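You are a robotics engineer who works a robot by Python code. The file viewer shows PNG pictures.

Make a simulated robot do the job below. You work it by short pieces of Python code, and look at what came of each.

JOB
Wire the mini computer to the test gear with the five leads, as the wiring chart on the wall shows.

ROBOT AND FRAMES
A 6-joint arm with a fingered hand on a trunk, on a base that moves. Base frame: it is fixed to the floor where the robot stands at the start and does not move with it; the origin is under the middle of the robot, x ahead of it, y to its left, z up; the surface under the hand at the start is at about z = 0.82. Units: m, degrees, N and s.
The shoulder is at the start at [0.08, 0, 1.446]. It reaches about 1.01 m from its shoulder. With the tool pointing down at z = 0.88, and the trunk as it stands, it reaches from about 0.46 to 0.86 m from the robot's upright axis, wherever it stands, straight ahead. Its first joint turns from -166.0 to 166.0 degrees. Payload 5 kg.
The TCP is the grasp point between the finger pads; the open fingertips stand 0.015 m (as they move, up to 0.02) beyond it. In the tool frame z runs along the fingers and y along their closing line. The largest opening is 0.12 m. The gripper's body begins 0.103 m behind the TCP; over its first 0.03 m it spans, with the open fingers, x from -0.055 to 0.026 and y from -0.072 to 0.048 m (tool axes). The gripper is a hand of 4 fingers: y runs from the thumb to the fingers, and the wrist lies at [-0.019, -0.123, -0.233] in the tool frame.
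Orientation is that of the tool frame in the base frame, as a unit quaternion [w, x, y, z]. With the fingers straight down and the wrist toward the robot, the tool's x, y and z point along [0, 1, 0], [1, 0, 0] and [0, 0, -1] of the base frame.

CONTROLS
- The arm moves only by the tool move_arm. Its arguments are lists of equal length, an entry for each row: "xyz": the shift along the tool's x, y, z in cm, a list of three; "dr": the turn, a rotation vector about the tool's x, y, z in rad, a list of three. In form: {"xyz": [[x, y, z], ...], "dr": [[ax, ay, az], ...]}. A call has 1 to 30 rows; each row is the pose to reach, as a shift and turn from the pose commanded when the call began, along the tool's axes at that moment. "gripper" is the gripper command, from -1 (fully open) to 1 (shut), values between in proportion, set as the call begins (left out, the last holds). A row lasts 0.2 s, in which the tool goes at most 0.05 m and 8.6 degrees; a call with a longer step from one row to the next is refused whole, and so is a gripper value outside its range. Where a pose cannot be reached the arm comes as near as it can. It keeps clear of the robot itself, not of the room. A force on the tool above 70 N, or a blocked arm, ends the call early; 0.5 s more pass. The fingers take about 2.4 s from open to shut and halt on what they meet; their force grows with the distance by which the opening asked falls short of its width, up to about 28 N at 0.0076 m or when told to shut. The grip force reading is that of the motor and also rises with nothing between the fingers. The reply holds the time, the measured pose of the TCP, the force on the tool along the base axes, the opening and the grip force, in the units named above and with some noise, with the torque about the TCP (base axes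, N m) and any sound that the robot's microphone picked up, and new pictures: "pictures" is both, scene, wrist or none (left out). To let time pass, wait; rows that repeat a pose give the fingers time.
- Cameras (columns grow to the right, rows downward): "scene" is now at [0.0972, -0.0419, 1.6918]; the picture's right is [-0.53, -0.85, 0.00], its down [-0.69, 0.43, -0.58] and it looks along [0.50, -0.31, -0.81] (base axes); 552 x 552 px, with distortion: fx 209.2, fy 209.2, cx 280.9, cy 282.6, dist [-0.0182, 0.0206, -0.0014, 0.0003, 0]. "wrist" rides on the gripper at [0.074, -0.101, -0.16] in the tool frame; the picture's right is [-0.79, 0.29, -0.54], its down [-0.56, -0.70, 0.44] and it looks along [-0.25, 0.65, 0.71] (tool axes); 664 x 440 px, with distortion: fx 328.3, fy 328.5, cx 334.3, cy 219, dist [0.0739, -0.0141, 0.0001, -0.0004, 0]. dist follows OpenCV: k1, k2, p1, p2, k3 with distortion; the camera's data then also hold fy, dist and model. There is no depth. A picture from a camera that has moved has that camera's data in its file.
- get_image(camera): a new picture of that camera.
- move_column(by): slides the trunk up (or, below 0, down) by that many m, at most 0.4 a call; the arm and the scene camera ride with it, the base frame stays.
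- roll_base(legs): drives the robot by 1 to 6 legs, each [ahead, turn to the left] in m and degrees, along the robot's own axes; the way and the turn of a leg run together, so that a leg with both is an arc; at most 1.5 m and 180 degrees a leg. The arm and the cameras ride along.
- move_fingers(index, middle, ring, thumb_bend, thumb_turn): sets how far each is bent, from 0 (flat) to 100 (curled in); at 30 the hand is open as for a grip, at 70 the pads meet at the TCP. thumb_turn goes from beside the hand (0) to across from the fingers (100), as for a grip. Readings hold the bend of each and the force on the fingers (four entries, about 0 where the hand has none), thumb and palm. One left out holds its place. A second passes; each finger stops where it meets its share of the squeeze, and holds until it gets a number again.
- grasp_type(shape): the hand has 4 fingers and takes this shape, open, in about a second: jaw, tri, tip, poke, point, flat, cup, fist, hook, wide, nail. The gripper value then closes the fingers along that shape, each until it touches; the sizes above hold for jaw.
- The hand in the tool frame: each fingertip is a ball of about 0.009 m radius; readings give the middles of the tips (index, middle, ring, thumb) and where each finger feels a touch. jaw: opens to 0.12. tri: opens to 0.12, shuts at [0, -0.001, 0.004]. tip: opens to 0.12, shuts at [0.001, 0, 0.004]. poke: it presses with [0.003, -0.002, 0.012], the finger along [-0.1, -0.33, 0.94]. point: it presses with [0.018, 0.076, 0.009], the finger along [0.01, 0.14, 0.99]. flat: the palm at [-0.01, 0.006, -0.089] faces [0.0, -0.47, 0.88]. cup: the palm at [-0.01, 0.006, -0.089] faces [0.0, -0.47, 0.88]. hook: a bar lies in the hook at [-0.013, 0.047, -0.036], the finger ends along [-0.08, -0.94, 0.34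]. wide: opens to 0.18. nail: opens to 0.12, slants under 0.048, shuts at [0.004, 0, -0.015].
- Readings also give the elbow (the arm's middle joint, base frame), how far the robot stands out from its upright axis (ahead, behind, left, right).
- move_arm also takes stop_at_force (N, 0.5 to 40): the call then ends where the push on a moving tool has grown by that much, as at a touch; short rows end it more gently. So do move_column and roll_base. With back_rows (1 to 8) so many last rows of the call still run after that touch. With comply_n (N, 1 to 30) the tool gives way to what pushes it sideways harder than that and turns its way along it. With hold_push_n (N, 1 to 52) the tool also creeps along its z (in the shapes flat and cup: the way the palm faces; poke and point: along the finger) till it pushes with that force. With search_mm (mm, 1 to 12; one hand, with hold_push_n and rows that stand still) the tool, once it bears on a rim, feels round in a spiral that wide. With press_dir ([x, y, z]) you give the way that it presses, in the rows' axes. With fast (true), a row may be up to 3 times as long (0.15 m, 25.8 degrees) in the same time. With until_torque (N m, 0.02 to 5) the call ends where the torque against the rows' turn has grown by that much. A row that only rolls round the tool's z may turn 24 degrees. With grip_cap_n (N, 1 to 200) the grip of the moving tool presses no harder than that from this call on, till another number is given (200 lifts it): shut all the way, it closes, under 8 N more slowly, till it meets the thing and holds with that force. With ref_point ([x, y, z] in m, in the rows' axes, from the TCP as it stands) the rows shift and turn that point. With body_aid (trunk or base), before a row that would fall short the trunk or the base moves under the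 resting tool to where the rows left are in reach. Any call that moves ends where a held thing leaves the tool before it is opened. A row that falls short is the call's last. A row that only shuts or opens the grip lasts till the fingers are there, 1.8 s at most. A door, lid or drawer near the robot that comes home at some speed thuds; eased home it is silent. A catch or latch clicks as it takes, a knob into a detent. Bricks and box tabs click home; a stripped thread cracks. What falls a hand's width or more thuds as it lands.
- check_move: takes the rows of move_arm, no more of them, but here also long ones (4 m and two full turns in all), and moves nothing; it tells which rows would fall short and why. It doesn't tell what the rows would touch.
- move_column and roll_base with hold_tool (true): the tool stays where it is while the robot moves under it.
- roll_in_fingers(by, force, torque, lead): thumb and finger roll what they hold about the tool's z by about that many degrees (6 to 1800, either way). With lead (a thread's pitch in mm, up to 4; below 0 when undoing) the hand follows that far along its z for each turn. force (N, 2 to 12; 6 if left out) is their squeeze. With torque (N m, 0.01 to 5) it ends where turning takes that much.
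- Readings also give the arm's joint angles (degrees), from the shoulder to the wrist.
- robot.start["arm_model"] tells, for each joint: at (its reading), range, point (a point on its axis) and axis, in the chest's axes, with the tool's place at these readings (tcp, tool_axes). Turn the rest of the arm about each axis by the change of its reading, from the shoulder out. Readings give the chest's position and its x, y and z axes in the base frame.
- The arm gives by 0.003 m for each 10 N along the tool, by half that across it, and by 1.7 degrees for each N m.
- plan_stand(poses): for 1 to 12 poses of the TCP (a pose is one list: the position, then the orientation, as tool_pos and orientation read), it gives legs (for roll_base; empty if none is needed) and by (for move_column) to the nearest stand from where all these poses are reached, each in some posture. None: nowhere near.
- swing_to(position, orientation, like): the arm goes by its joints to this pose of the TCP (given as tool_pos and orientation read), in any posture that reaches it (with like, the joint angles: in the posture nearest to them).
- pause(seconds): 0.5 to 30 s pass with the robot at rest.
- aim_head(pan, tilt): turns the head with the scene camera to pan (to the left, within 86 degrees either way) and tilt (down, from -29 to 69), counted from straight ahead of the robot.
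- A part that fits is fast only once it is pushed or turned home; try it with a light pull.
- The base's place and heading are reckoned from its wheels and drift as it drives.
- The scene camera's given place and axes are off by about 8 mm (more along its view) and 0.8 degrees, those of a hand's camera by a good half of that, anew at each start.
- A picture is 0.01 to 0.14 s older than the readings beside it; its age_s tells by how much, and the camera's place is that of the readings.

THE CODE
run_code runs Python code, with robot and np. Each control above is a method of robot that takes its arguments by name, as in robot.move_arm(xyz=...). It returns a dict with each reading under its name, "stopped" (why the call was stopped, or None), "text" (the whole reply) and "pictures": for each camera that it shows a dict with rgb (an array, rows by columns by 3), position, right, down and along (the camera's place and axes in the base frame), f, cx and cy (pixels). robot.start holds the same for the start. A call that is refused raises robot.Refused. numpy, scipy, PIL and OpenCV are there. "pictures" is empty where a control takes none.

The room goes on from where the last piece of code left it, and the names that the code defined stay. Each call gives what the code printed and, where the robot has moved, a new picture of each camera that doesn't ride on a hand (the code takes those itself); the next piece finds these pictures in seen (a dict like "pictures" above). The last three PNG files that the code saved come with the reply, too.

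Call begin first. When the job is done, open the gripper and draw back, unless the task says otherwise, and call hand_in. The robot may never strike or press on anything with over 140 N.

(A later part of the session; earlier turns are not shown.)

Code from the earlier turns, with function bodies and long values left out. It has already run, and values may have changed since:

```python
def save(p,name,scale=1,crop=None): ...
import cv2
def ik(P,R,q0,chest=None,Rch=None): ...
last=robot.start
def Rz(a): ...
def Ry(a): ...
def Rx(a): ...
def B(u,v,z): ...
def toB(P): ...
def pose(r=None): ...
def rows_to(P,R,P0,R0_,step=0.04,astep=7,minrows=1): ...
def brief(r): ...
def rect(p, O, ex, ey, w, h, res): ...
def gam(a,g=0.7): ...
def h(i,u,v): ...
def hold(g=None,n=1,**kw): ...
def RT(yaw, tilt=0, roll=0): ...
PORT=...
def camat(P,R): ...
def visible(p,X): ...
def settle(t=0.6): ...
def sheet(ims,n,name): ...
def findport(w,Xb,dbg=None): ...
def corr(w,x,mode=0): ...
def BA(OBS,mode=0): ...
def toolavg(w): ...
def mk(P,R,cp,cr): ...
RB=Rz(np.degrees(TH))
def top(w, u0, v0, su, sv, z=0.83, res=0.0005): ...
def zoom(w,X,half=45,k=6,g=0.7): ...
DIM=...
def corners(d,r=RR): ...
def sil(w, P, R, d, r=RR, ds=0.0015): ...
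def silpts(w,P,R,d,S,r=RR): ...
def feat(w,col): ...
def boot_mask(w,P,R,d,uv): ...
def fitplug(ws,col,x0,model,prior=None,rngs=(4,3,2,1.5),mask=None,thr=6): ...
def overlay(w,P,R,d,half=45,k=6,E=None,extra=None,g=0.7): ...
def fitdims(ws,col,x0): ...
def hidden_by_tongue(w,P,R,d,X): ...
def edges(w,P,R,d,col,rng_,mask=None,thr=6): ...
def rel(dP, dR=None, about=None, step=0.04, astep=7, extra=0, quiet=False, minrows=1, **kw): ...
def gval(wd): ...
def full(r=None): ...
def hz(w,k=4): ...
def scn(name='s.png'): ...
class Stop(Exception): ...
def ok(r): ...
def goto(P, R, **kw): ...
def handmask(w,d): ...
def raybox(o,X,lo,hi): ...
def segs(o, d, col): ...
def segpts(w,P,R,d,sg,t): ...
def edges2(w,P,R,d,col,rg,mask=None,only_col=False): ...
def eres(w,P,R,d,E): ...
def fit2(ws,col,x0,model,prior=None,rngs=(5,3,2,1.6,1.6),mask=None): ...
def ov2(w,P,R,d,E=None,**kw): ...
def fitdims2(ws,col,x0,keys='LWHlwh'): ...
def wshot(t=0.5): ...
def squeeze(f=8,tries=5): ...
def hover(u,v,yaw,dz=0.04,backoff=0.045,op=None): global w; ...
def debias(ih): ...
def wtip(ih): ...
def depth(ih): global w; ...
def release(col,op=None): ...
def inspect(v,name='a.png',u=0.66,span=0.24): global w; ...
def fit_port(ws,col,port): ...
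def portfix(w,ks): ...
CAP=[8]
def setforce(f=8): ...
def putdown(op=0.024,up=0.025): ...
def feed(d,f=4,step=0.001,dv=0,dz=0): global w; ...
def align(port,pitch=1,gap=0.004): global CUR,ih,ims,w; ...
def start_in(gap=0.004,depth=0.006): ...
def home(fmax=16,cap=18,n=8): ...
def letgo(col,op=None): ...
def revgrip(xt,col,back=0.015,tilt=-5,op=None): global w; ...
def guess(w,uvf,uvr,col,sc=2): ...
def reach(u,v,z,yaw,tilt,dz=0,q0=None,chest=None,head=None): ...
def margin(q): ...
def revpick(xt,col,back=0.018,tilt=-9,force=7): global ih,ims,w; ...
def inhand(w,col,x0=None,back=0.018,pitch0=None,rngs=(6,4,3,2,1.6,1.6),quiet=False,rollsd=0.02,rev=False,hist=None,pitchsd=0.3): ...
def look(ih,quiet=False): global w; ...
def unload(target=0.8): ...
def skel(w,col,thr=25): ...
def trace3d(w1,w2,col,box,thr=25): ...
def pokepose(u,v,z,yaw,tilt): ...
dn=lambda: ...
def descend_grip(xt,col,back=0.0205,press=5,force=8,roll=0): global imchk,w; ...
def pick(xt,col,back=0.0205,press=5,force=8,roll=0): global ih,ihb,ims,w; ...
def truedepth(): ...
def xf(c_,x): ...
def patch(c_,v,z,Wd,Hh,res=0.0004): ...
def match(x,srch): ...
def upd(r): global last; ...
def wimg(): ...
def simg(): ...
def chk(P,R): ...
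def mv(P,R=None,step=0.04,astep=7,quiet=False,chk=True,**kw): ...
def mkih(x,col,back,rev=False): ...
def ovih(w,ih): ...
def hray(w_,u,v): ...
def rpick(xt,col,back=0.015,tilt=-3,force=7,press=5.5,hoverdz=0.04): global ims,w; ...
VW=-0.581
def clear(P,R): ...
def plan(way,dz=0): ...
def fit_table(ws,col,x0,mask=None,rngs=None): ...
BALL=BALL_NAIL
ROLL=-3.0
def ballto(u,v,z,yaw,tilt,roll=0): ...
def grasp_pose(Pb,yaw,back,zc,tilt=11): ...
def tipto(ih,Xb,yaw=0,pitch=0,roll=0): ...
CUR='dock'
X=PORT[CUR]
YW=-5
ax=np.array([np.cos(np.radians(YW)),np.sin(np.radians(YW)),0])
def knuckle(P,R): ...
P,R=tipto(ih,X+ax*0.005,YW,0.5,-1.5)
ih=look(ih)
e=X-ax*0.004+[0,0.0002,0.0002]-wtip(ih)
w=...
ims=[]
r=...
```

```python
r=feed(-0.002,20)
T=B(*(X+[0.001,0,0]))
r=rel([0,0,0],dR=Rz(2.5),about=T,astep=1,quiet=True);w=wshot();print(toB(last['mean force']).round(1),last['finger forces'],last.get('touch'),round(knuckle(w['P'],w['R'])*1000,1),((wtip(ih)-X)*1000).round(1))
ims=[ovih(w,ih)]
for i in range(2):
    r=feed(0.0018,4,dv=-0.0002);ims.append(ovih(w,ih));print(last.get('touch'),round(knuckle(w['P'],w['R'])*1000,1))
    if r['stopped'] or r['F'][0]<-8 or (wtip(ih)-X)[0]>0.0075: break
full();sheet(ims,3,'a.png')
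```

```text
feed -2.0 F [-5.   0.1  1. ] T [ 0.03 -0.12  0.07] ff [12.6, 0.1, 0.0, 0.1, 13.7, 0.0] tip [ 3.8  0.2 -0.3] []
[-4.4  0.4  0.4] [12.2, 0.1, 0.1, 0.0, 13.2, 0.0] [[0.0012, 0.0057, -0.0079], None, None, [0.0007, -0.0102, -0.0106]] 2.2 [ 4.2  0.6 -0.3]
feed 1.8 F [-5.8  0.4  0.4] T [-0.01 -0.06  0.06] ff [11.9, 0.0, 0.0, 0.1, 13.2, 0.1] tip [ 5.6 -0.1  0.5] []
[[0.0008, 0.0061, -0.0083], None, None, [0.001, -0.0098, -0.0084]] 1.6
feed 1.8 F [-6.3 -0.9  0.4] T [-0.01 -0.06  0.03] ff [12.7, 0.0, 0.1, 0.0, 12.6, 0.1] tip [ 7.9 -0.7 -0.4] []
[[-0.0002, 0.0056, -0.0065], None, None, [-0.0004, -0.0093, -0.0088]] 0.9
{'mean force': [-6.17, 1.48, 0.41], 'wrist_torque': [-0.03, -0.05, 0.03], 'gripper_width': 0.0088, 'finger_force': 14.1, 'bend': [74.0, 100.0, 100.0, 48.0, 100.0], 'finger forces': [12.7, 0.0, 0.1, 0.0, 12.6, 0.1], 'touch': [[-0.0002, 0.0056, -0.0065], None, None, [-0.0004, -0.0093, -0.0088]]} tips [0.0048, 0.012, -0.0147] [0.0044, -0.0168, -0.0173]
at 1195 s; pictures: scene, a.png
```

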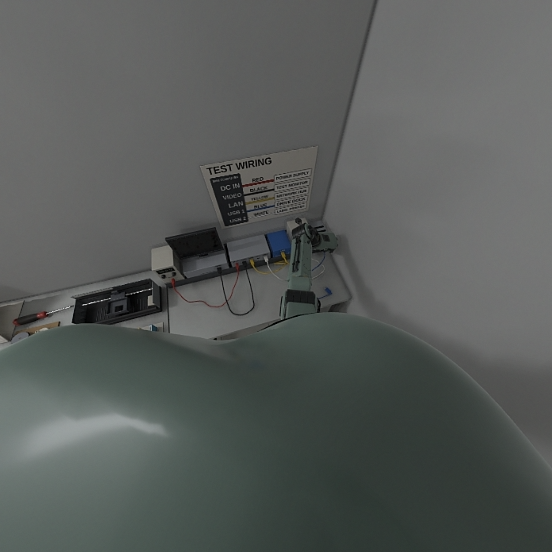

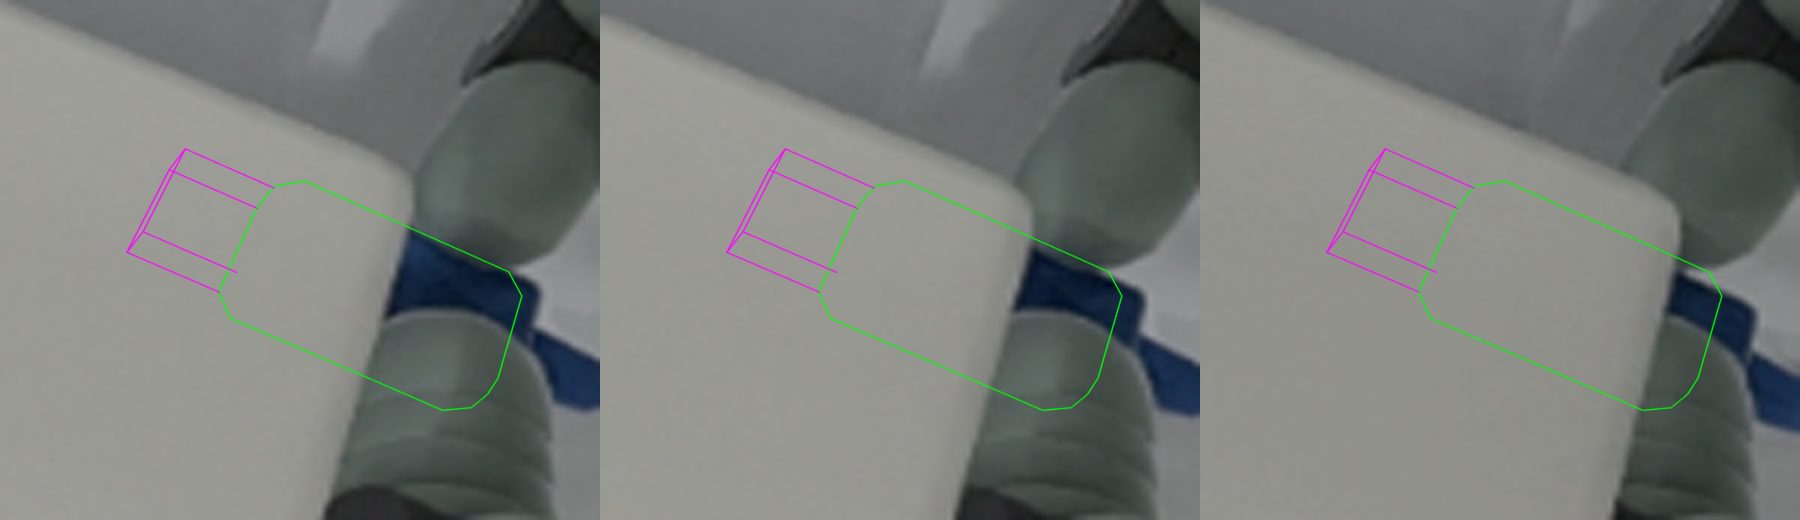

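```python
unload(target=0.3);full()
ims=[]
for dep in (0.002,0.004,0.006):
    Rp=RB@Rz(-2);Pp=B(*X)+Rp@np.array([dep-DIM['b']['l'],0,0])
    ims.append(ov2(w,Pp,Rp,DIM['b'],half=40,k=8))
sheet(ims,3,'a.png');save(w,'b.png',2)
```

```text
feed -2.6 F [-1.8  0.3  0.6] T [-0.02 -0.01  0.02] ff [10.7, 0.0, 0.1, 0.1, 11.5, 0.0] tip [ 6.6 -0.2 -0.3] []
feed -0.9 F [-0.8  0.2 -0.4] T [0.01 0.01 0.01] ff [5.5, 0.0, 0.0, 0.1, 6.0, 0.0] tip [ 6.5 -0.3  0.1] []
{'mean force': [-0.63, 0.47, -0.38], 'wrist_torque': [0.01, 0.01, 0.01], 'gripper_width': 0.0082, 'finger_force': 5.7, 'bend': [74.0, 100.0, 100.0, 48.0, 100.0], 'finger forces': [5.5, 0.0, 0.0, 0.1, 6.0, 0.0], 'touch': [[-0.0004, 0.0051, -0.0077], None, None, [-0.0002, -0.0114, -0.0065]]} tips [0.005, 0.0117, -0.0139] [0.0047, -0.0184, -0.0159]
at 1198 s; pictures: scene, a.png, b.png
```

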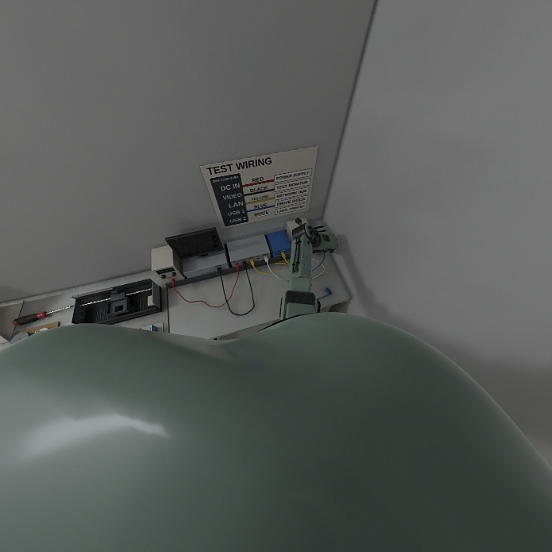

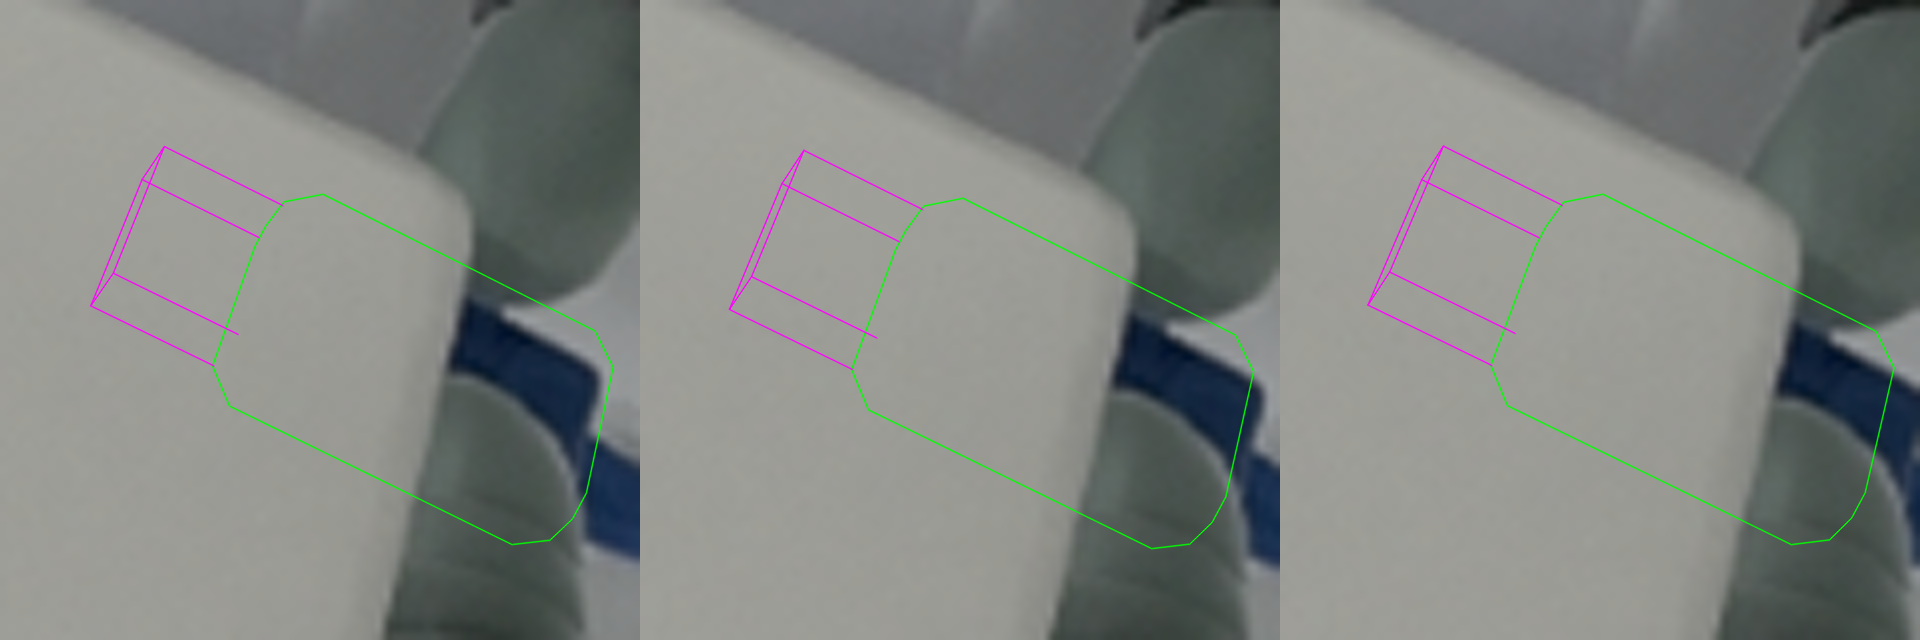

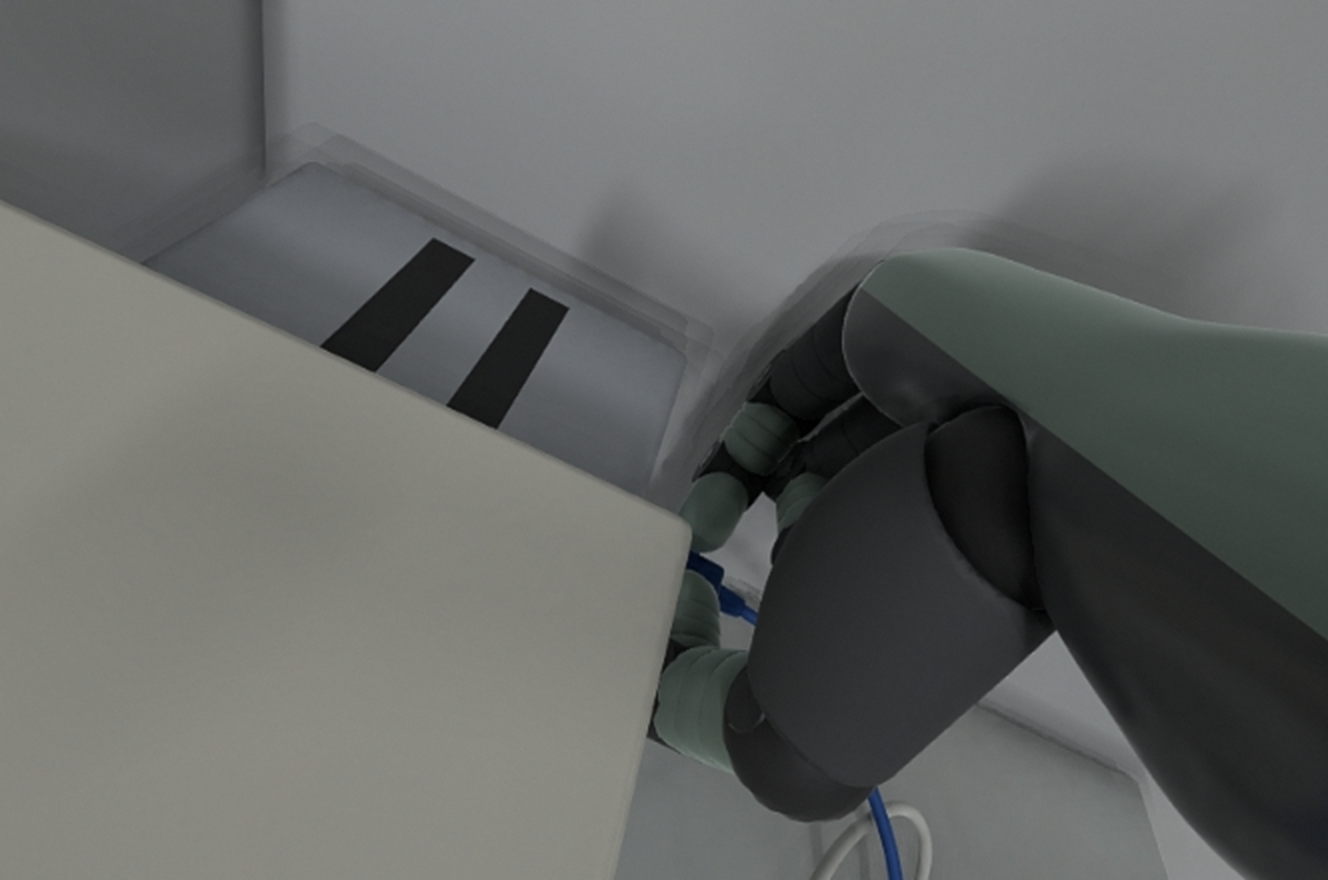

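```python
def ovd(dep,yaw=-2,pitch=0):
    Rp=RB@Rz(yaw)@Ry(-pitch);Pp=B(*X)+Rp@np.array([dep-DIM['b']['l'],0,0])
    return ov2(w,Pp,Rp,DIM['b'],half=40,k=7)
r=feed(0.001,5);ims=[ovd(0.003)]
r=feed(0.0003,5,dz=0.0015);ims.append(ovd(0.003));print(last.get('touch'))
r=feed(0.0003,5,dz=0.0015);ims.append(ovd(0.003));print(last.get('touch'))
sheet(ims,3,'a.png');full()
```

```text
feed 1.0 F [-1.4 -0.  -0.1] T [-0.01  0.01 -0.01] ff [4.9, 0.0, 0.1, 0.0, 5.0, 0.0] tip [6.2 0.4 0.4] []
feed 0.3 F [-0.8  0.3 -0.1] T [ 0.02 -0.01 -0.01] ff [4.8, 0.1, 0.1, 0.1, 4.9, 0.1] tip [6.8 1.7 1.2] []
[[0.0017, 0.0052, -0.0068], None, None, [-0.0014, -0.011, -0.0072]]
feed 0.3 F [-0.4  0.1 -0.4] T [-0.02 -0.04 -0.02] ff [4.8, 0.0, 0.1, 0.1, 4.7, 0.1] tip [7.2 0.4 2.5] []
[[-0.0002, 0.0055, -0.0066], None, None, [-0.0008, -0.0101, -0.0067]]
{'mean force': [-0.36, 0.25, -0.36], 'wrist_torque': [-0.03, -0.03, -0.02], 'gripper_width': 0.0082, 'finger_force': 6.5, 'bend': [74.0, 100.0, 100.0, 48.0, 100.0], 'finger forces': [4.8, 0.0, 0.1, 0.1, 4.7, 0.1], 'touch': [[-0.0002, 0.0055, -0.0066], None, None, [-0.0008, -0.0101, -0.0067]]} tips [0.005, 0.0117, -0.0139] [0.0038, -0.0165, -0.0157]
at 1201 s; pictures: scene, a.png
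```

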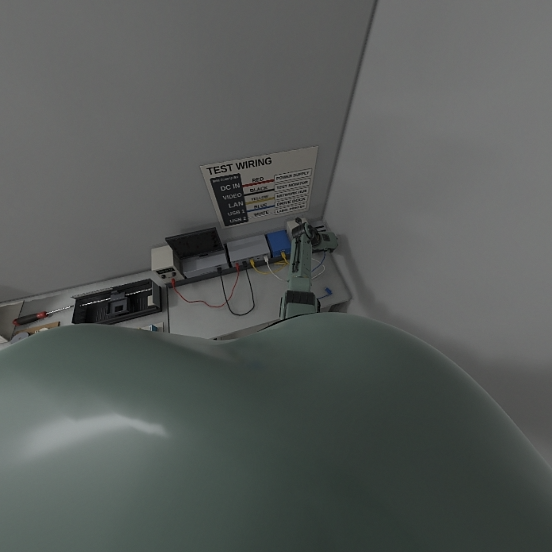

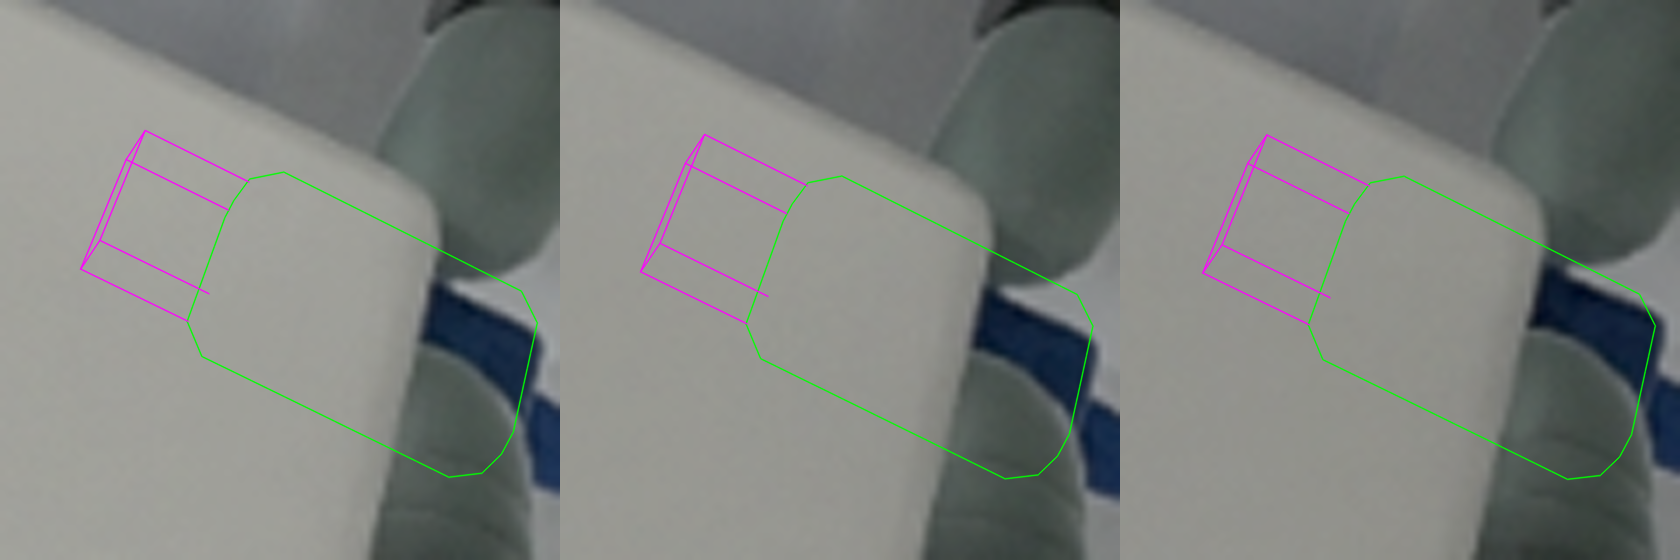

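```python
hold(1.0,2,grip_cap_n=18)
r=feed(0.001,5,dz=0.001,dv=-0.0003);ims=[ovd(0.004)];print(last.get('touch'))
for i in range(2):
    r=feed(0.002,5);ims.append(ovd(0.005));print(last.get('touch'),round(knuckle(w['P'],w['R'])*1000,1),last['gripper_width'])
    if r['stopped'] or r['F'][0]<-8: break
sheet(ims,3,'a.png');full()
```

```text
feed 1.0 F [-1.3  0.2  0. ] T [0.02 0.04 0.  ] ff [8.5, 0.0, 0.0, 0.0, 8.2, 0.0] tip [ 9.5 -0.2  4.9] []
[[-0.0004, 0.0068, -0.0055], None, None, [-0.0021, -0.0097, -0.0069]]
feed 2.0 F [-4.1  0.5  0.7] T [-0.03 -0.04  0.  ] ff [15.3, 0.0, 0.0, 0.0, 15.4, 0.1] tip [ 8.6 -0.7  3.9] []
[[0.001, 0.0064, -0.0059], None, None, [-0.0023, -0.0089, -0.006]] 1.1 0.0055
feed 2.0 F [-6.9  0.7  1.5] T [-0.04 -0.05 -0.02] ff [15.7, 0.1, 0.0, 0.0, 15.2, 0.0] tip [9.2 0.5 4.2] []
[[0.0021, 0.0062, -0.0058], None, None, [-0.0023, -0.0088, -0.0062]] 2.3 0.0049
{'mean force': [-6.18, 3.18, 1.52], 'wrist_torque': [-0.06, -0.03, -0.02], 'gripper_width': 0.0049, 'finger_force': 18.0, 'bend': [74.0, 100.0, 100.0, 48.0, 100.0], 'finger forces': [15.7, 0.1, 0.0, 0.0, 15.2, 0.0], 'touch': [[0.0021, 0.0062, -0.0058], None, None, [-0.0023, -0.0088, -0.0062]]} tips [0.0073, 0.0108, -0.0131] [0.0039, -0.0162, -0.0165]
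at 1206 s; pictures: scene, a.png
```

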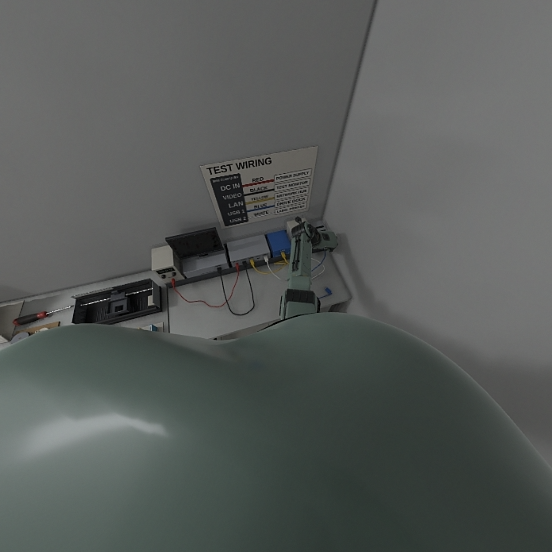

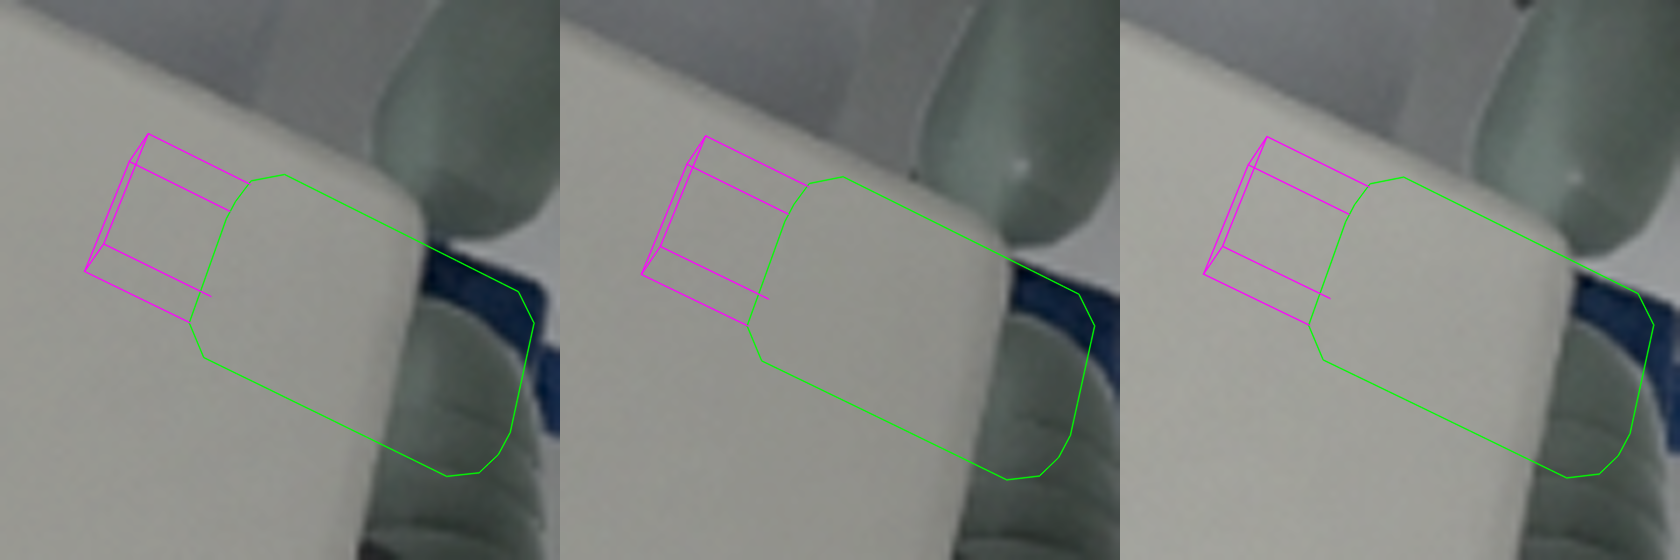

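```python
hold(1.0,1,grip_cap_n=12)
ims=[]
r=feed(-0.003,20,dz=-0.0005);print(last.get('touch'),last['gripper_width'])
r=feed(-0.003,20,dz=-0.0005);print(last.get('touch'),last['gripper_width']);ims.append(hz(w))
r=feed(-0.004,20);print(last.get('touch'),last['gripper_width']);ims.append(hz(w))
if not r['stopped']:
    r=rel(B(-0.012,0.002,0),step=0.002,quiet=True);w=wshot();print(r['stopped']);full();ims.append(hz(w))
sheet(ims,3,'a.png');save(w,'b.png',2)
```

```text
feed -3.0 F [ 0.1  0.5 -0. ] T [ 0.    0.   -0.03] ff [4.4, 0.1, 0.0, 0.0, 4.3, 0.1] tip [ 8.9 -0.   2.9] []
[[0.0005, 0.007, -0.0059], None, None, [0.0027, -0.0097, -0.0066]] 0.0059
feed -3.0 F [-0.1  0.1 -0.5] T [0.02 0.03 0.  ] ff [4.4, 0.1, 0.0, 0.0, 4.3, 0.1] tip [ 7.3 -0.7  2.9] []
[[-0.0002, 0.0073, -0.0059], None, None, [0.0028, -0.0099, -0.0056]] 0.0059
feed -4.0 F [0.2 0.1 0.1] T [-0.03 -0.    0.01] ff [4.5, 0.0, 0.0, 0.0, 4.3, 0.0] tip [3.3 0.5 3. ] []
[[0.0001, 0.0071, -0.0057], None, None, [0.0022, -0.0098, -0.0065]] 0.0059
None
{'mean force': [0.19, -0.24, -0.19], 'wrist_torque': [0.01, -0.01, -0.02], 'gripper_width': 0.006, 'finger_force': 5.0, 'bend': [74.0, 100.0, 100.0, 48.0, 100.0], 'finger forces': [5.1, 0.0, 0.1, 0.1, 5.1, 0.1], 'touch': [[-0.0011, 0.0066, -0.0068], None, None, [0.0009, -0.0102, -0.0064]]} tips [0.0042, 0.0101, -0.0144] [0.0021, -0.0166, -0.0163]
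at 1215 s; pictures: scene, a.png, b.png
```

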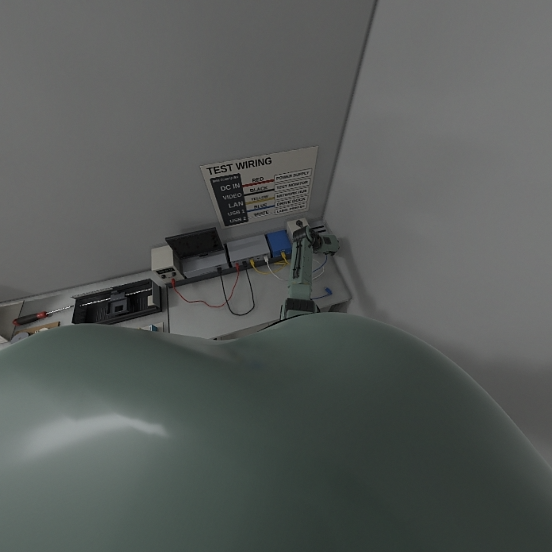

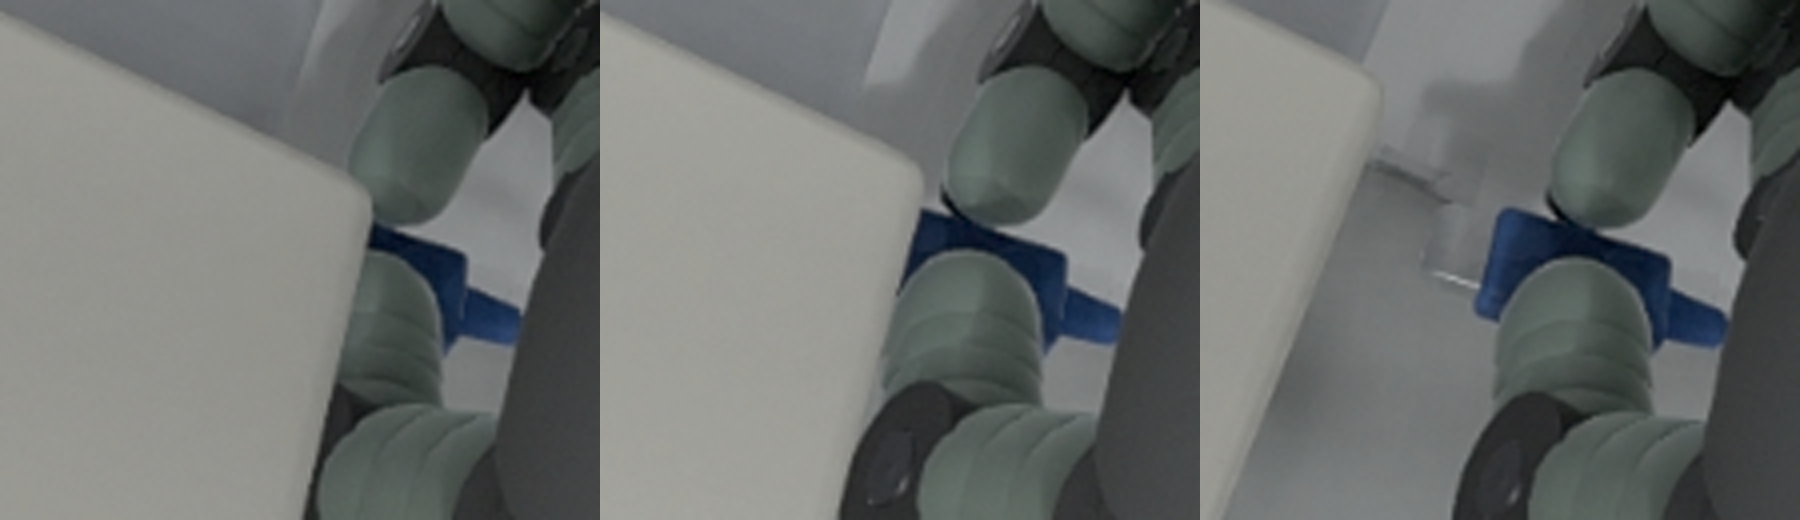

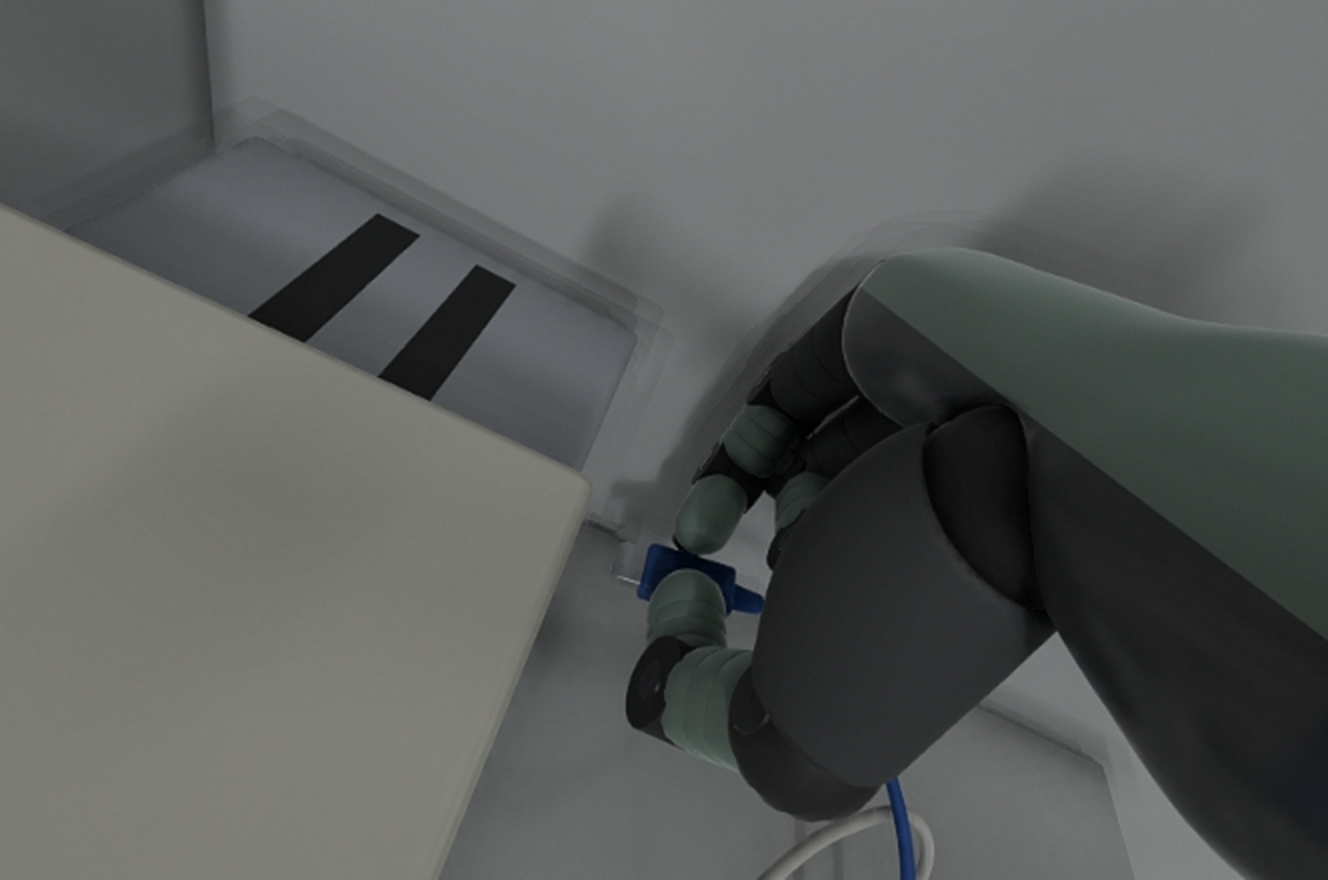

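```python
way=[(0.70,-0.505,0.925,-6,11,ROLL),(0.63,-0.43,0.925,-15,11,ROLL),(0.585,-0.36,0.89,-20,11,ROLL),(0.575,-0.335,0.85,-22,11,ROLL)]
ims=[]
for a in way:
    r=mv(*ballto(*a),step=0.006,astep=2,quiet=True);w=wshot();print(r['stopped'],last['finger forces'],last['gripper_width']);ims.append(hz(w));ok(r)
sheet(ims,2,'a.png');save(w,'b.png',2);s=scn()
```

```text
None [5.1, 0.0, 0.1, 0.1, 5.0, 0.0] 0.006
None [5.2, 0.0, 0.1, 0.0, 5.1, 0.0] 0.0064
None [5.7, 0.0, 0.1, 0.0, 5.4, 0.0] 0.0069
None [5.6, 0.0, 0.0, 0.0, 5.4, 0.0] 0.0069
at 1228 s; pictures: scene, a.png, b.png, s.png
```

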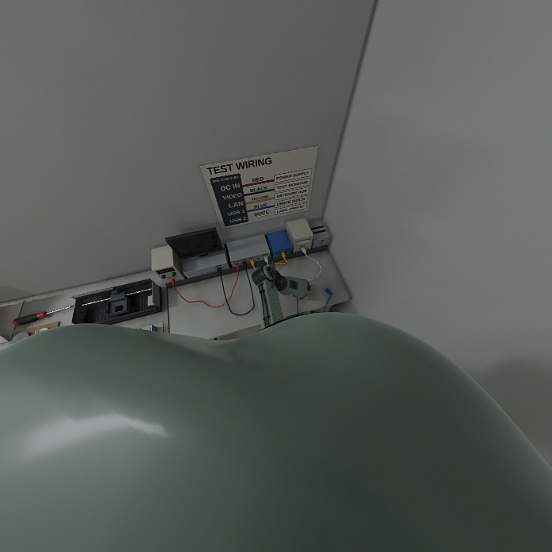

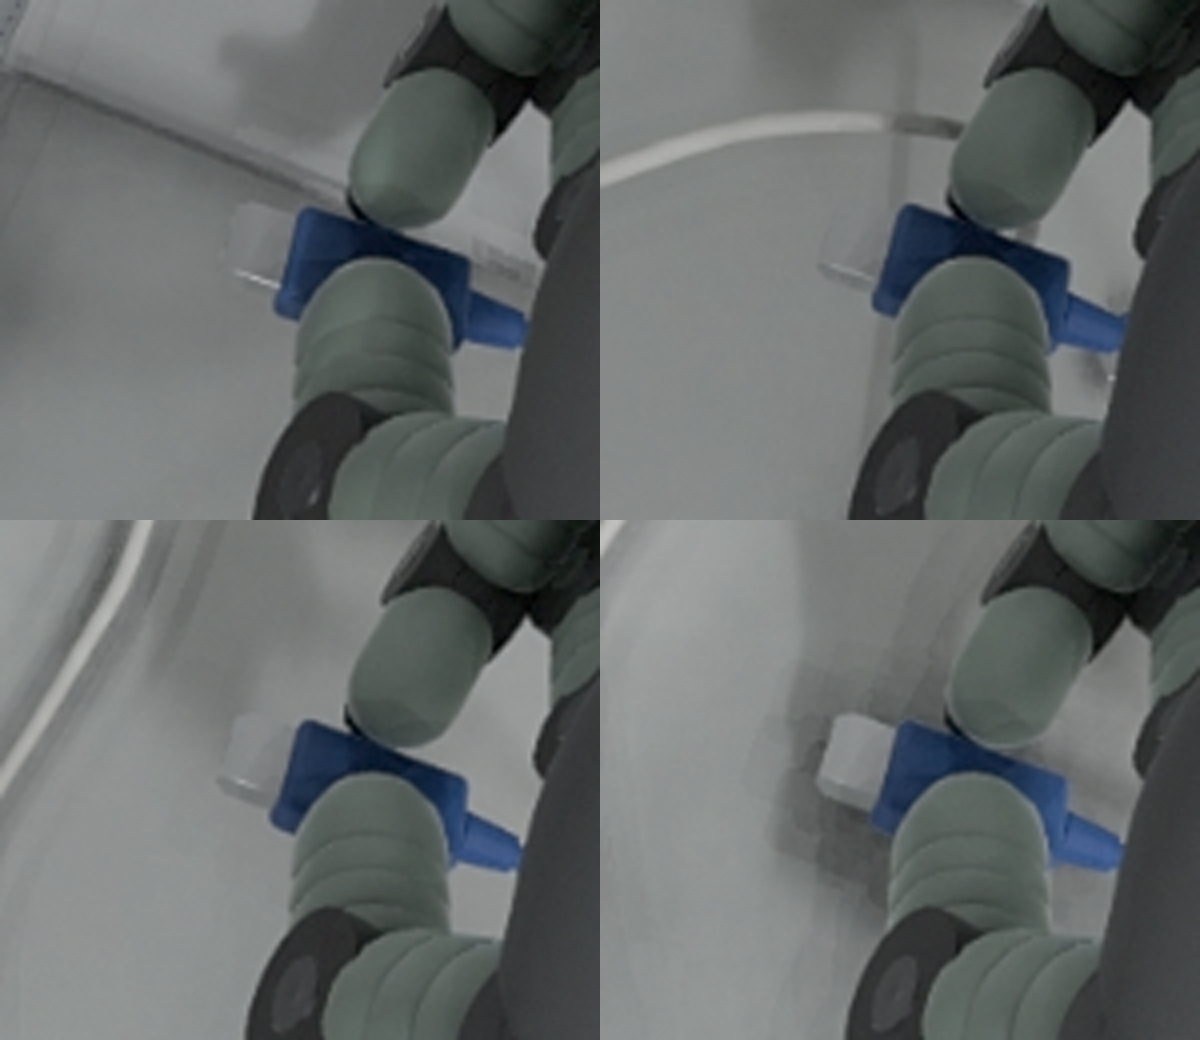

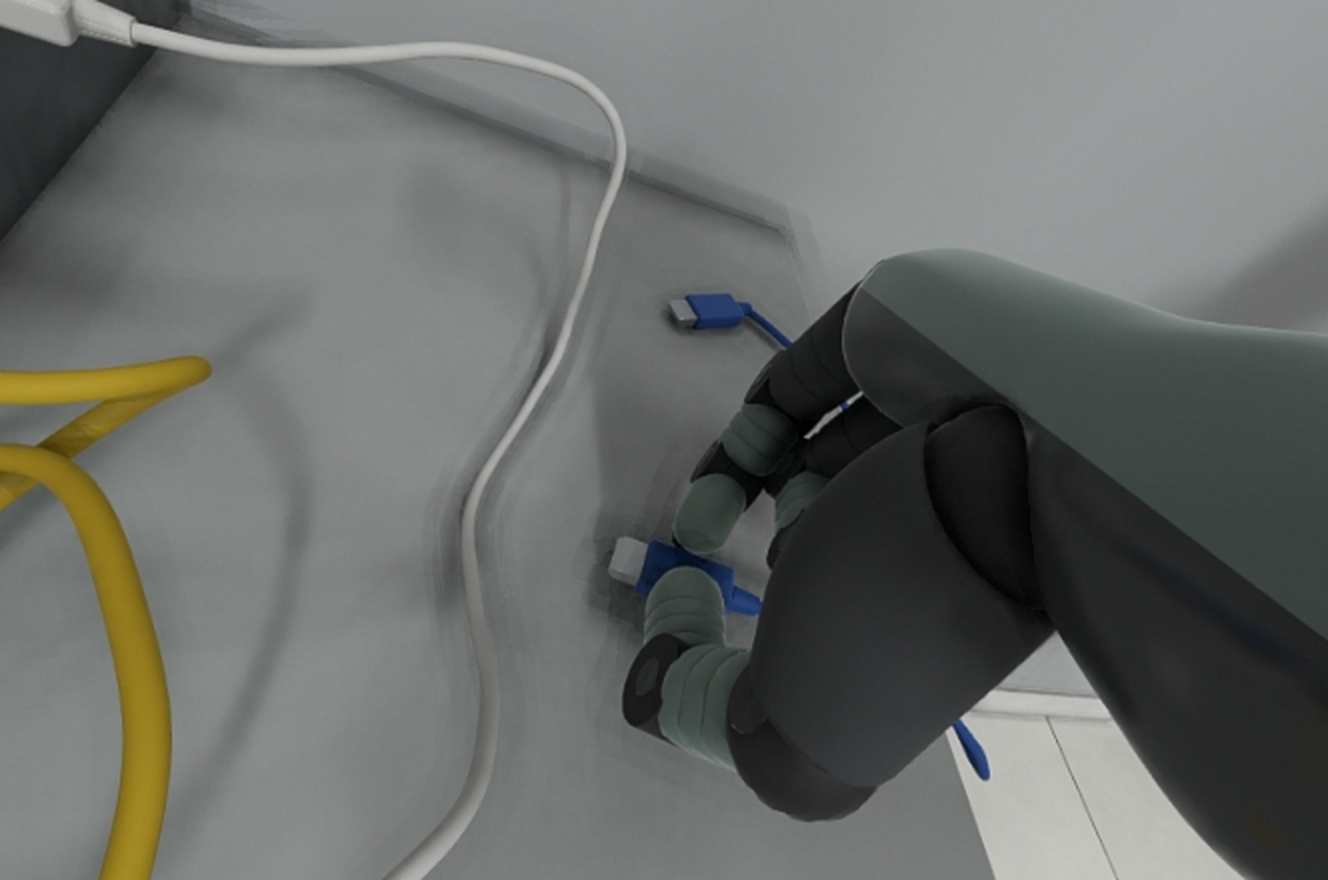

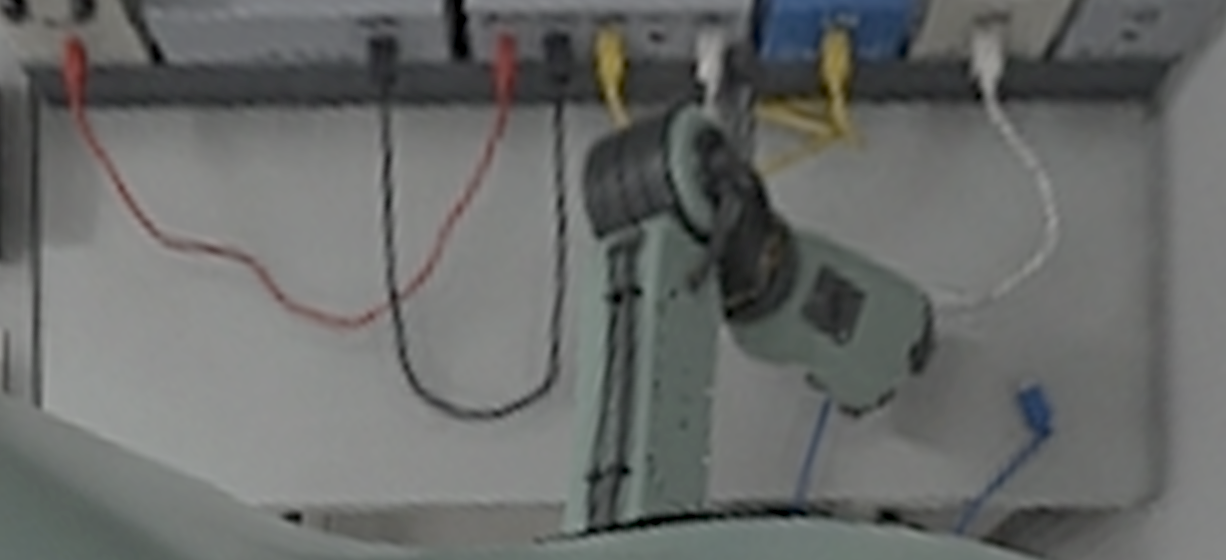

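```python
ok(mv(*ballto(0.59,-0.275,0.845,-18,11,0),step=0.006,astep=2,quiet=True))
r=rel([0,0,-0.016],step=0.0015,stop_at_force=1.5,quiet=True);w=wshot();print(toB(w['P']+w['R']@BALL),r['stopped'])
hold(gval(0.022),4);w=wshot();ims=[hz(w)];hold(gval(0.028),2);settle(1)
ok(rel([0,0,0.02],step=0.006,quiet=True));w=wshot();ims.append(hz(w))
xF,im=fit_table(w,'b',[0.604,-0.279,-14],mask=handmask(w,None));ims.append(cv2.resize(im,(600,520)))
ok(rel([0,0,0.07],step=0.02,quiet=True))
DK=[]
way=[(0.60,-0.40,0.95,30,25),(0.62,-0.45,0.95,45,30),(0.58,-0.45,0.93,40,35),(0.65,-0.46,0.96,25,35)]
plan(way)
sheet(ims,3,'a.png')
```

```text
[ 0.5897 -0.2738  0.8365] stopped in row 8: the force on the tool changed by as much as was asked; the commanded pose now lies on the row's line, as far along as the tool got
table fit b [ 0.6032 -0.2731] -4.3 pitch -0.1 (72, 0.54)
(0.6, -0.4, 0.95, 30, 25) [-12.  -4.   0. 108.   3. -61.  34.] 0.0 (93, 'wall/8')
(0.62, -0.45, 0.95, 45, 30) [ -0.   6.   0.  96.  27. -64.   6.] 0.0 (25, 'wall/8')
(0.58, -0.45, 0.93, 40, 35) [  5.  -0.   0.  97.  33. -59.   4.] 0.0 (26, 'wall/8')
(0.65, -0.46, 0.96, 25, 35) [ -7.   4.   0.  98.  10. -53.  36.] 0.0 (34, 'wall/8')
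at 1240 s; pictures: scene, a.png
```

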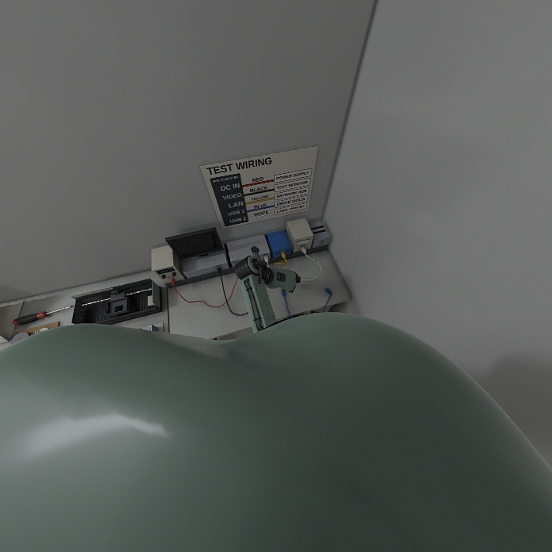

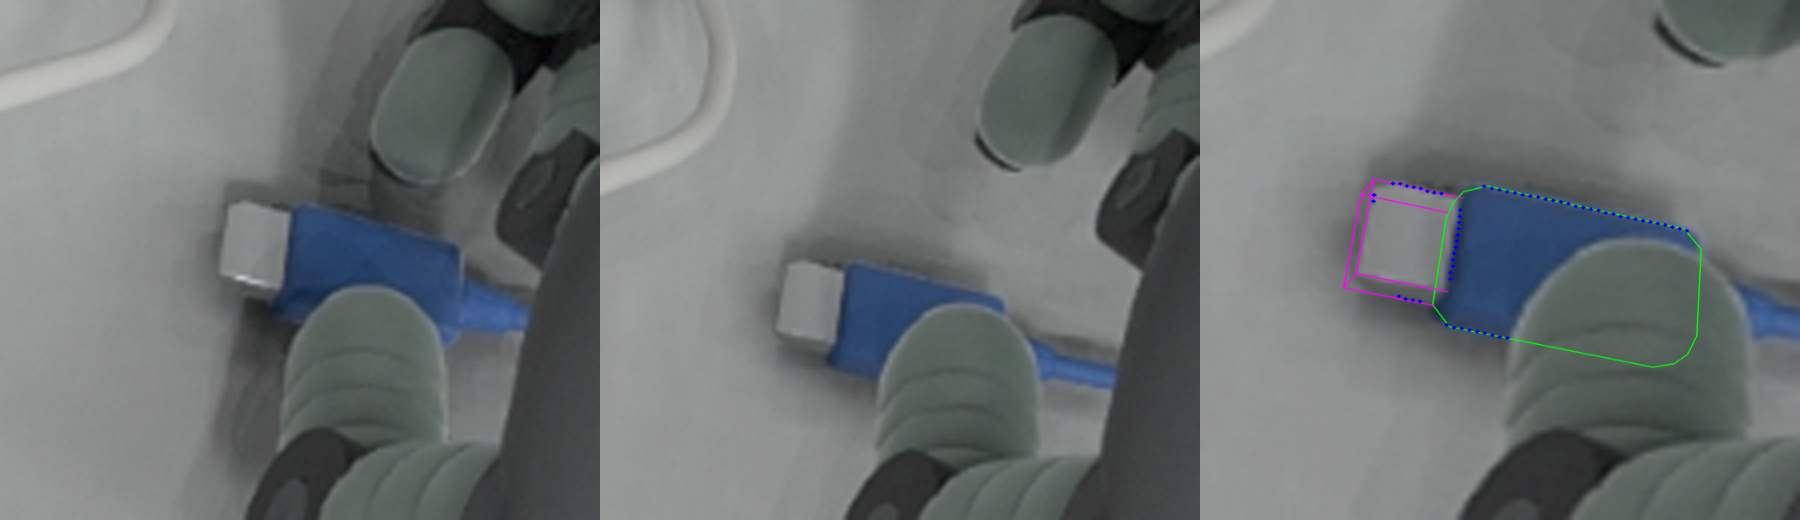

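```python
DK=[]
for a in way:
    ok(mv(*ballto(*a),quiet=True,stop_at_force=4));w=wshot(0.8);DK.append(w);print(portfix(w,['dock','usb1']),toB(w['position']).round(3))
ims=[]
for w_ in DK:
    im=rect(w_,B(0.7626,PORT['dock'][1]+0.025,0.895+0.022),B(0,-1,0),[0,0,-1],0.05,0.04,0.0001)
    im=gam(im).copy();cv2.drawMarker(im,(250,220),(255,0,0),cv2.MARKER_CROSS,160,1);ims.append(im)
sheet(ims,2,'a.png');save(DK[1],'b.png',2)
```

```text
{'dock': array([0.5, 0.3])} [ 0.554 -0.308  1.11 ]
{'dock': array([-1.4,  0.6])} [ 0.54  -0.384  1.11 ]
{'dock': array([-1.2,  0.2])} [ 0.495 -0.386  1.091]
{'dock': array([-0.4,  1.5])} [ 0.586 -0.377  1.12 ]
at 1257 s; pictures: scene, a.png, b.png
```

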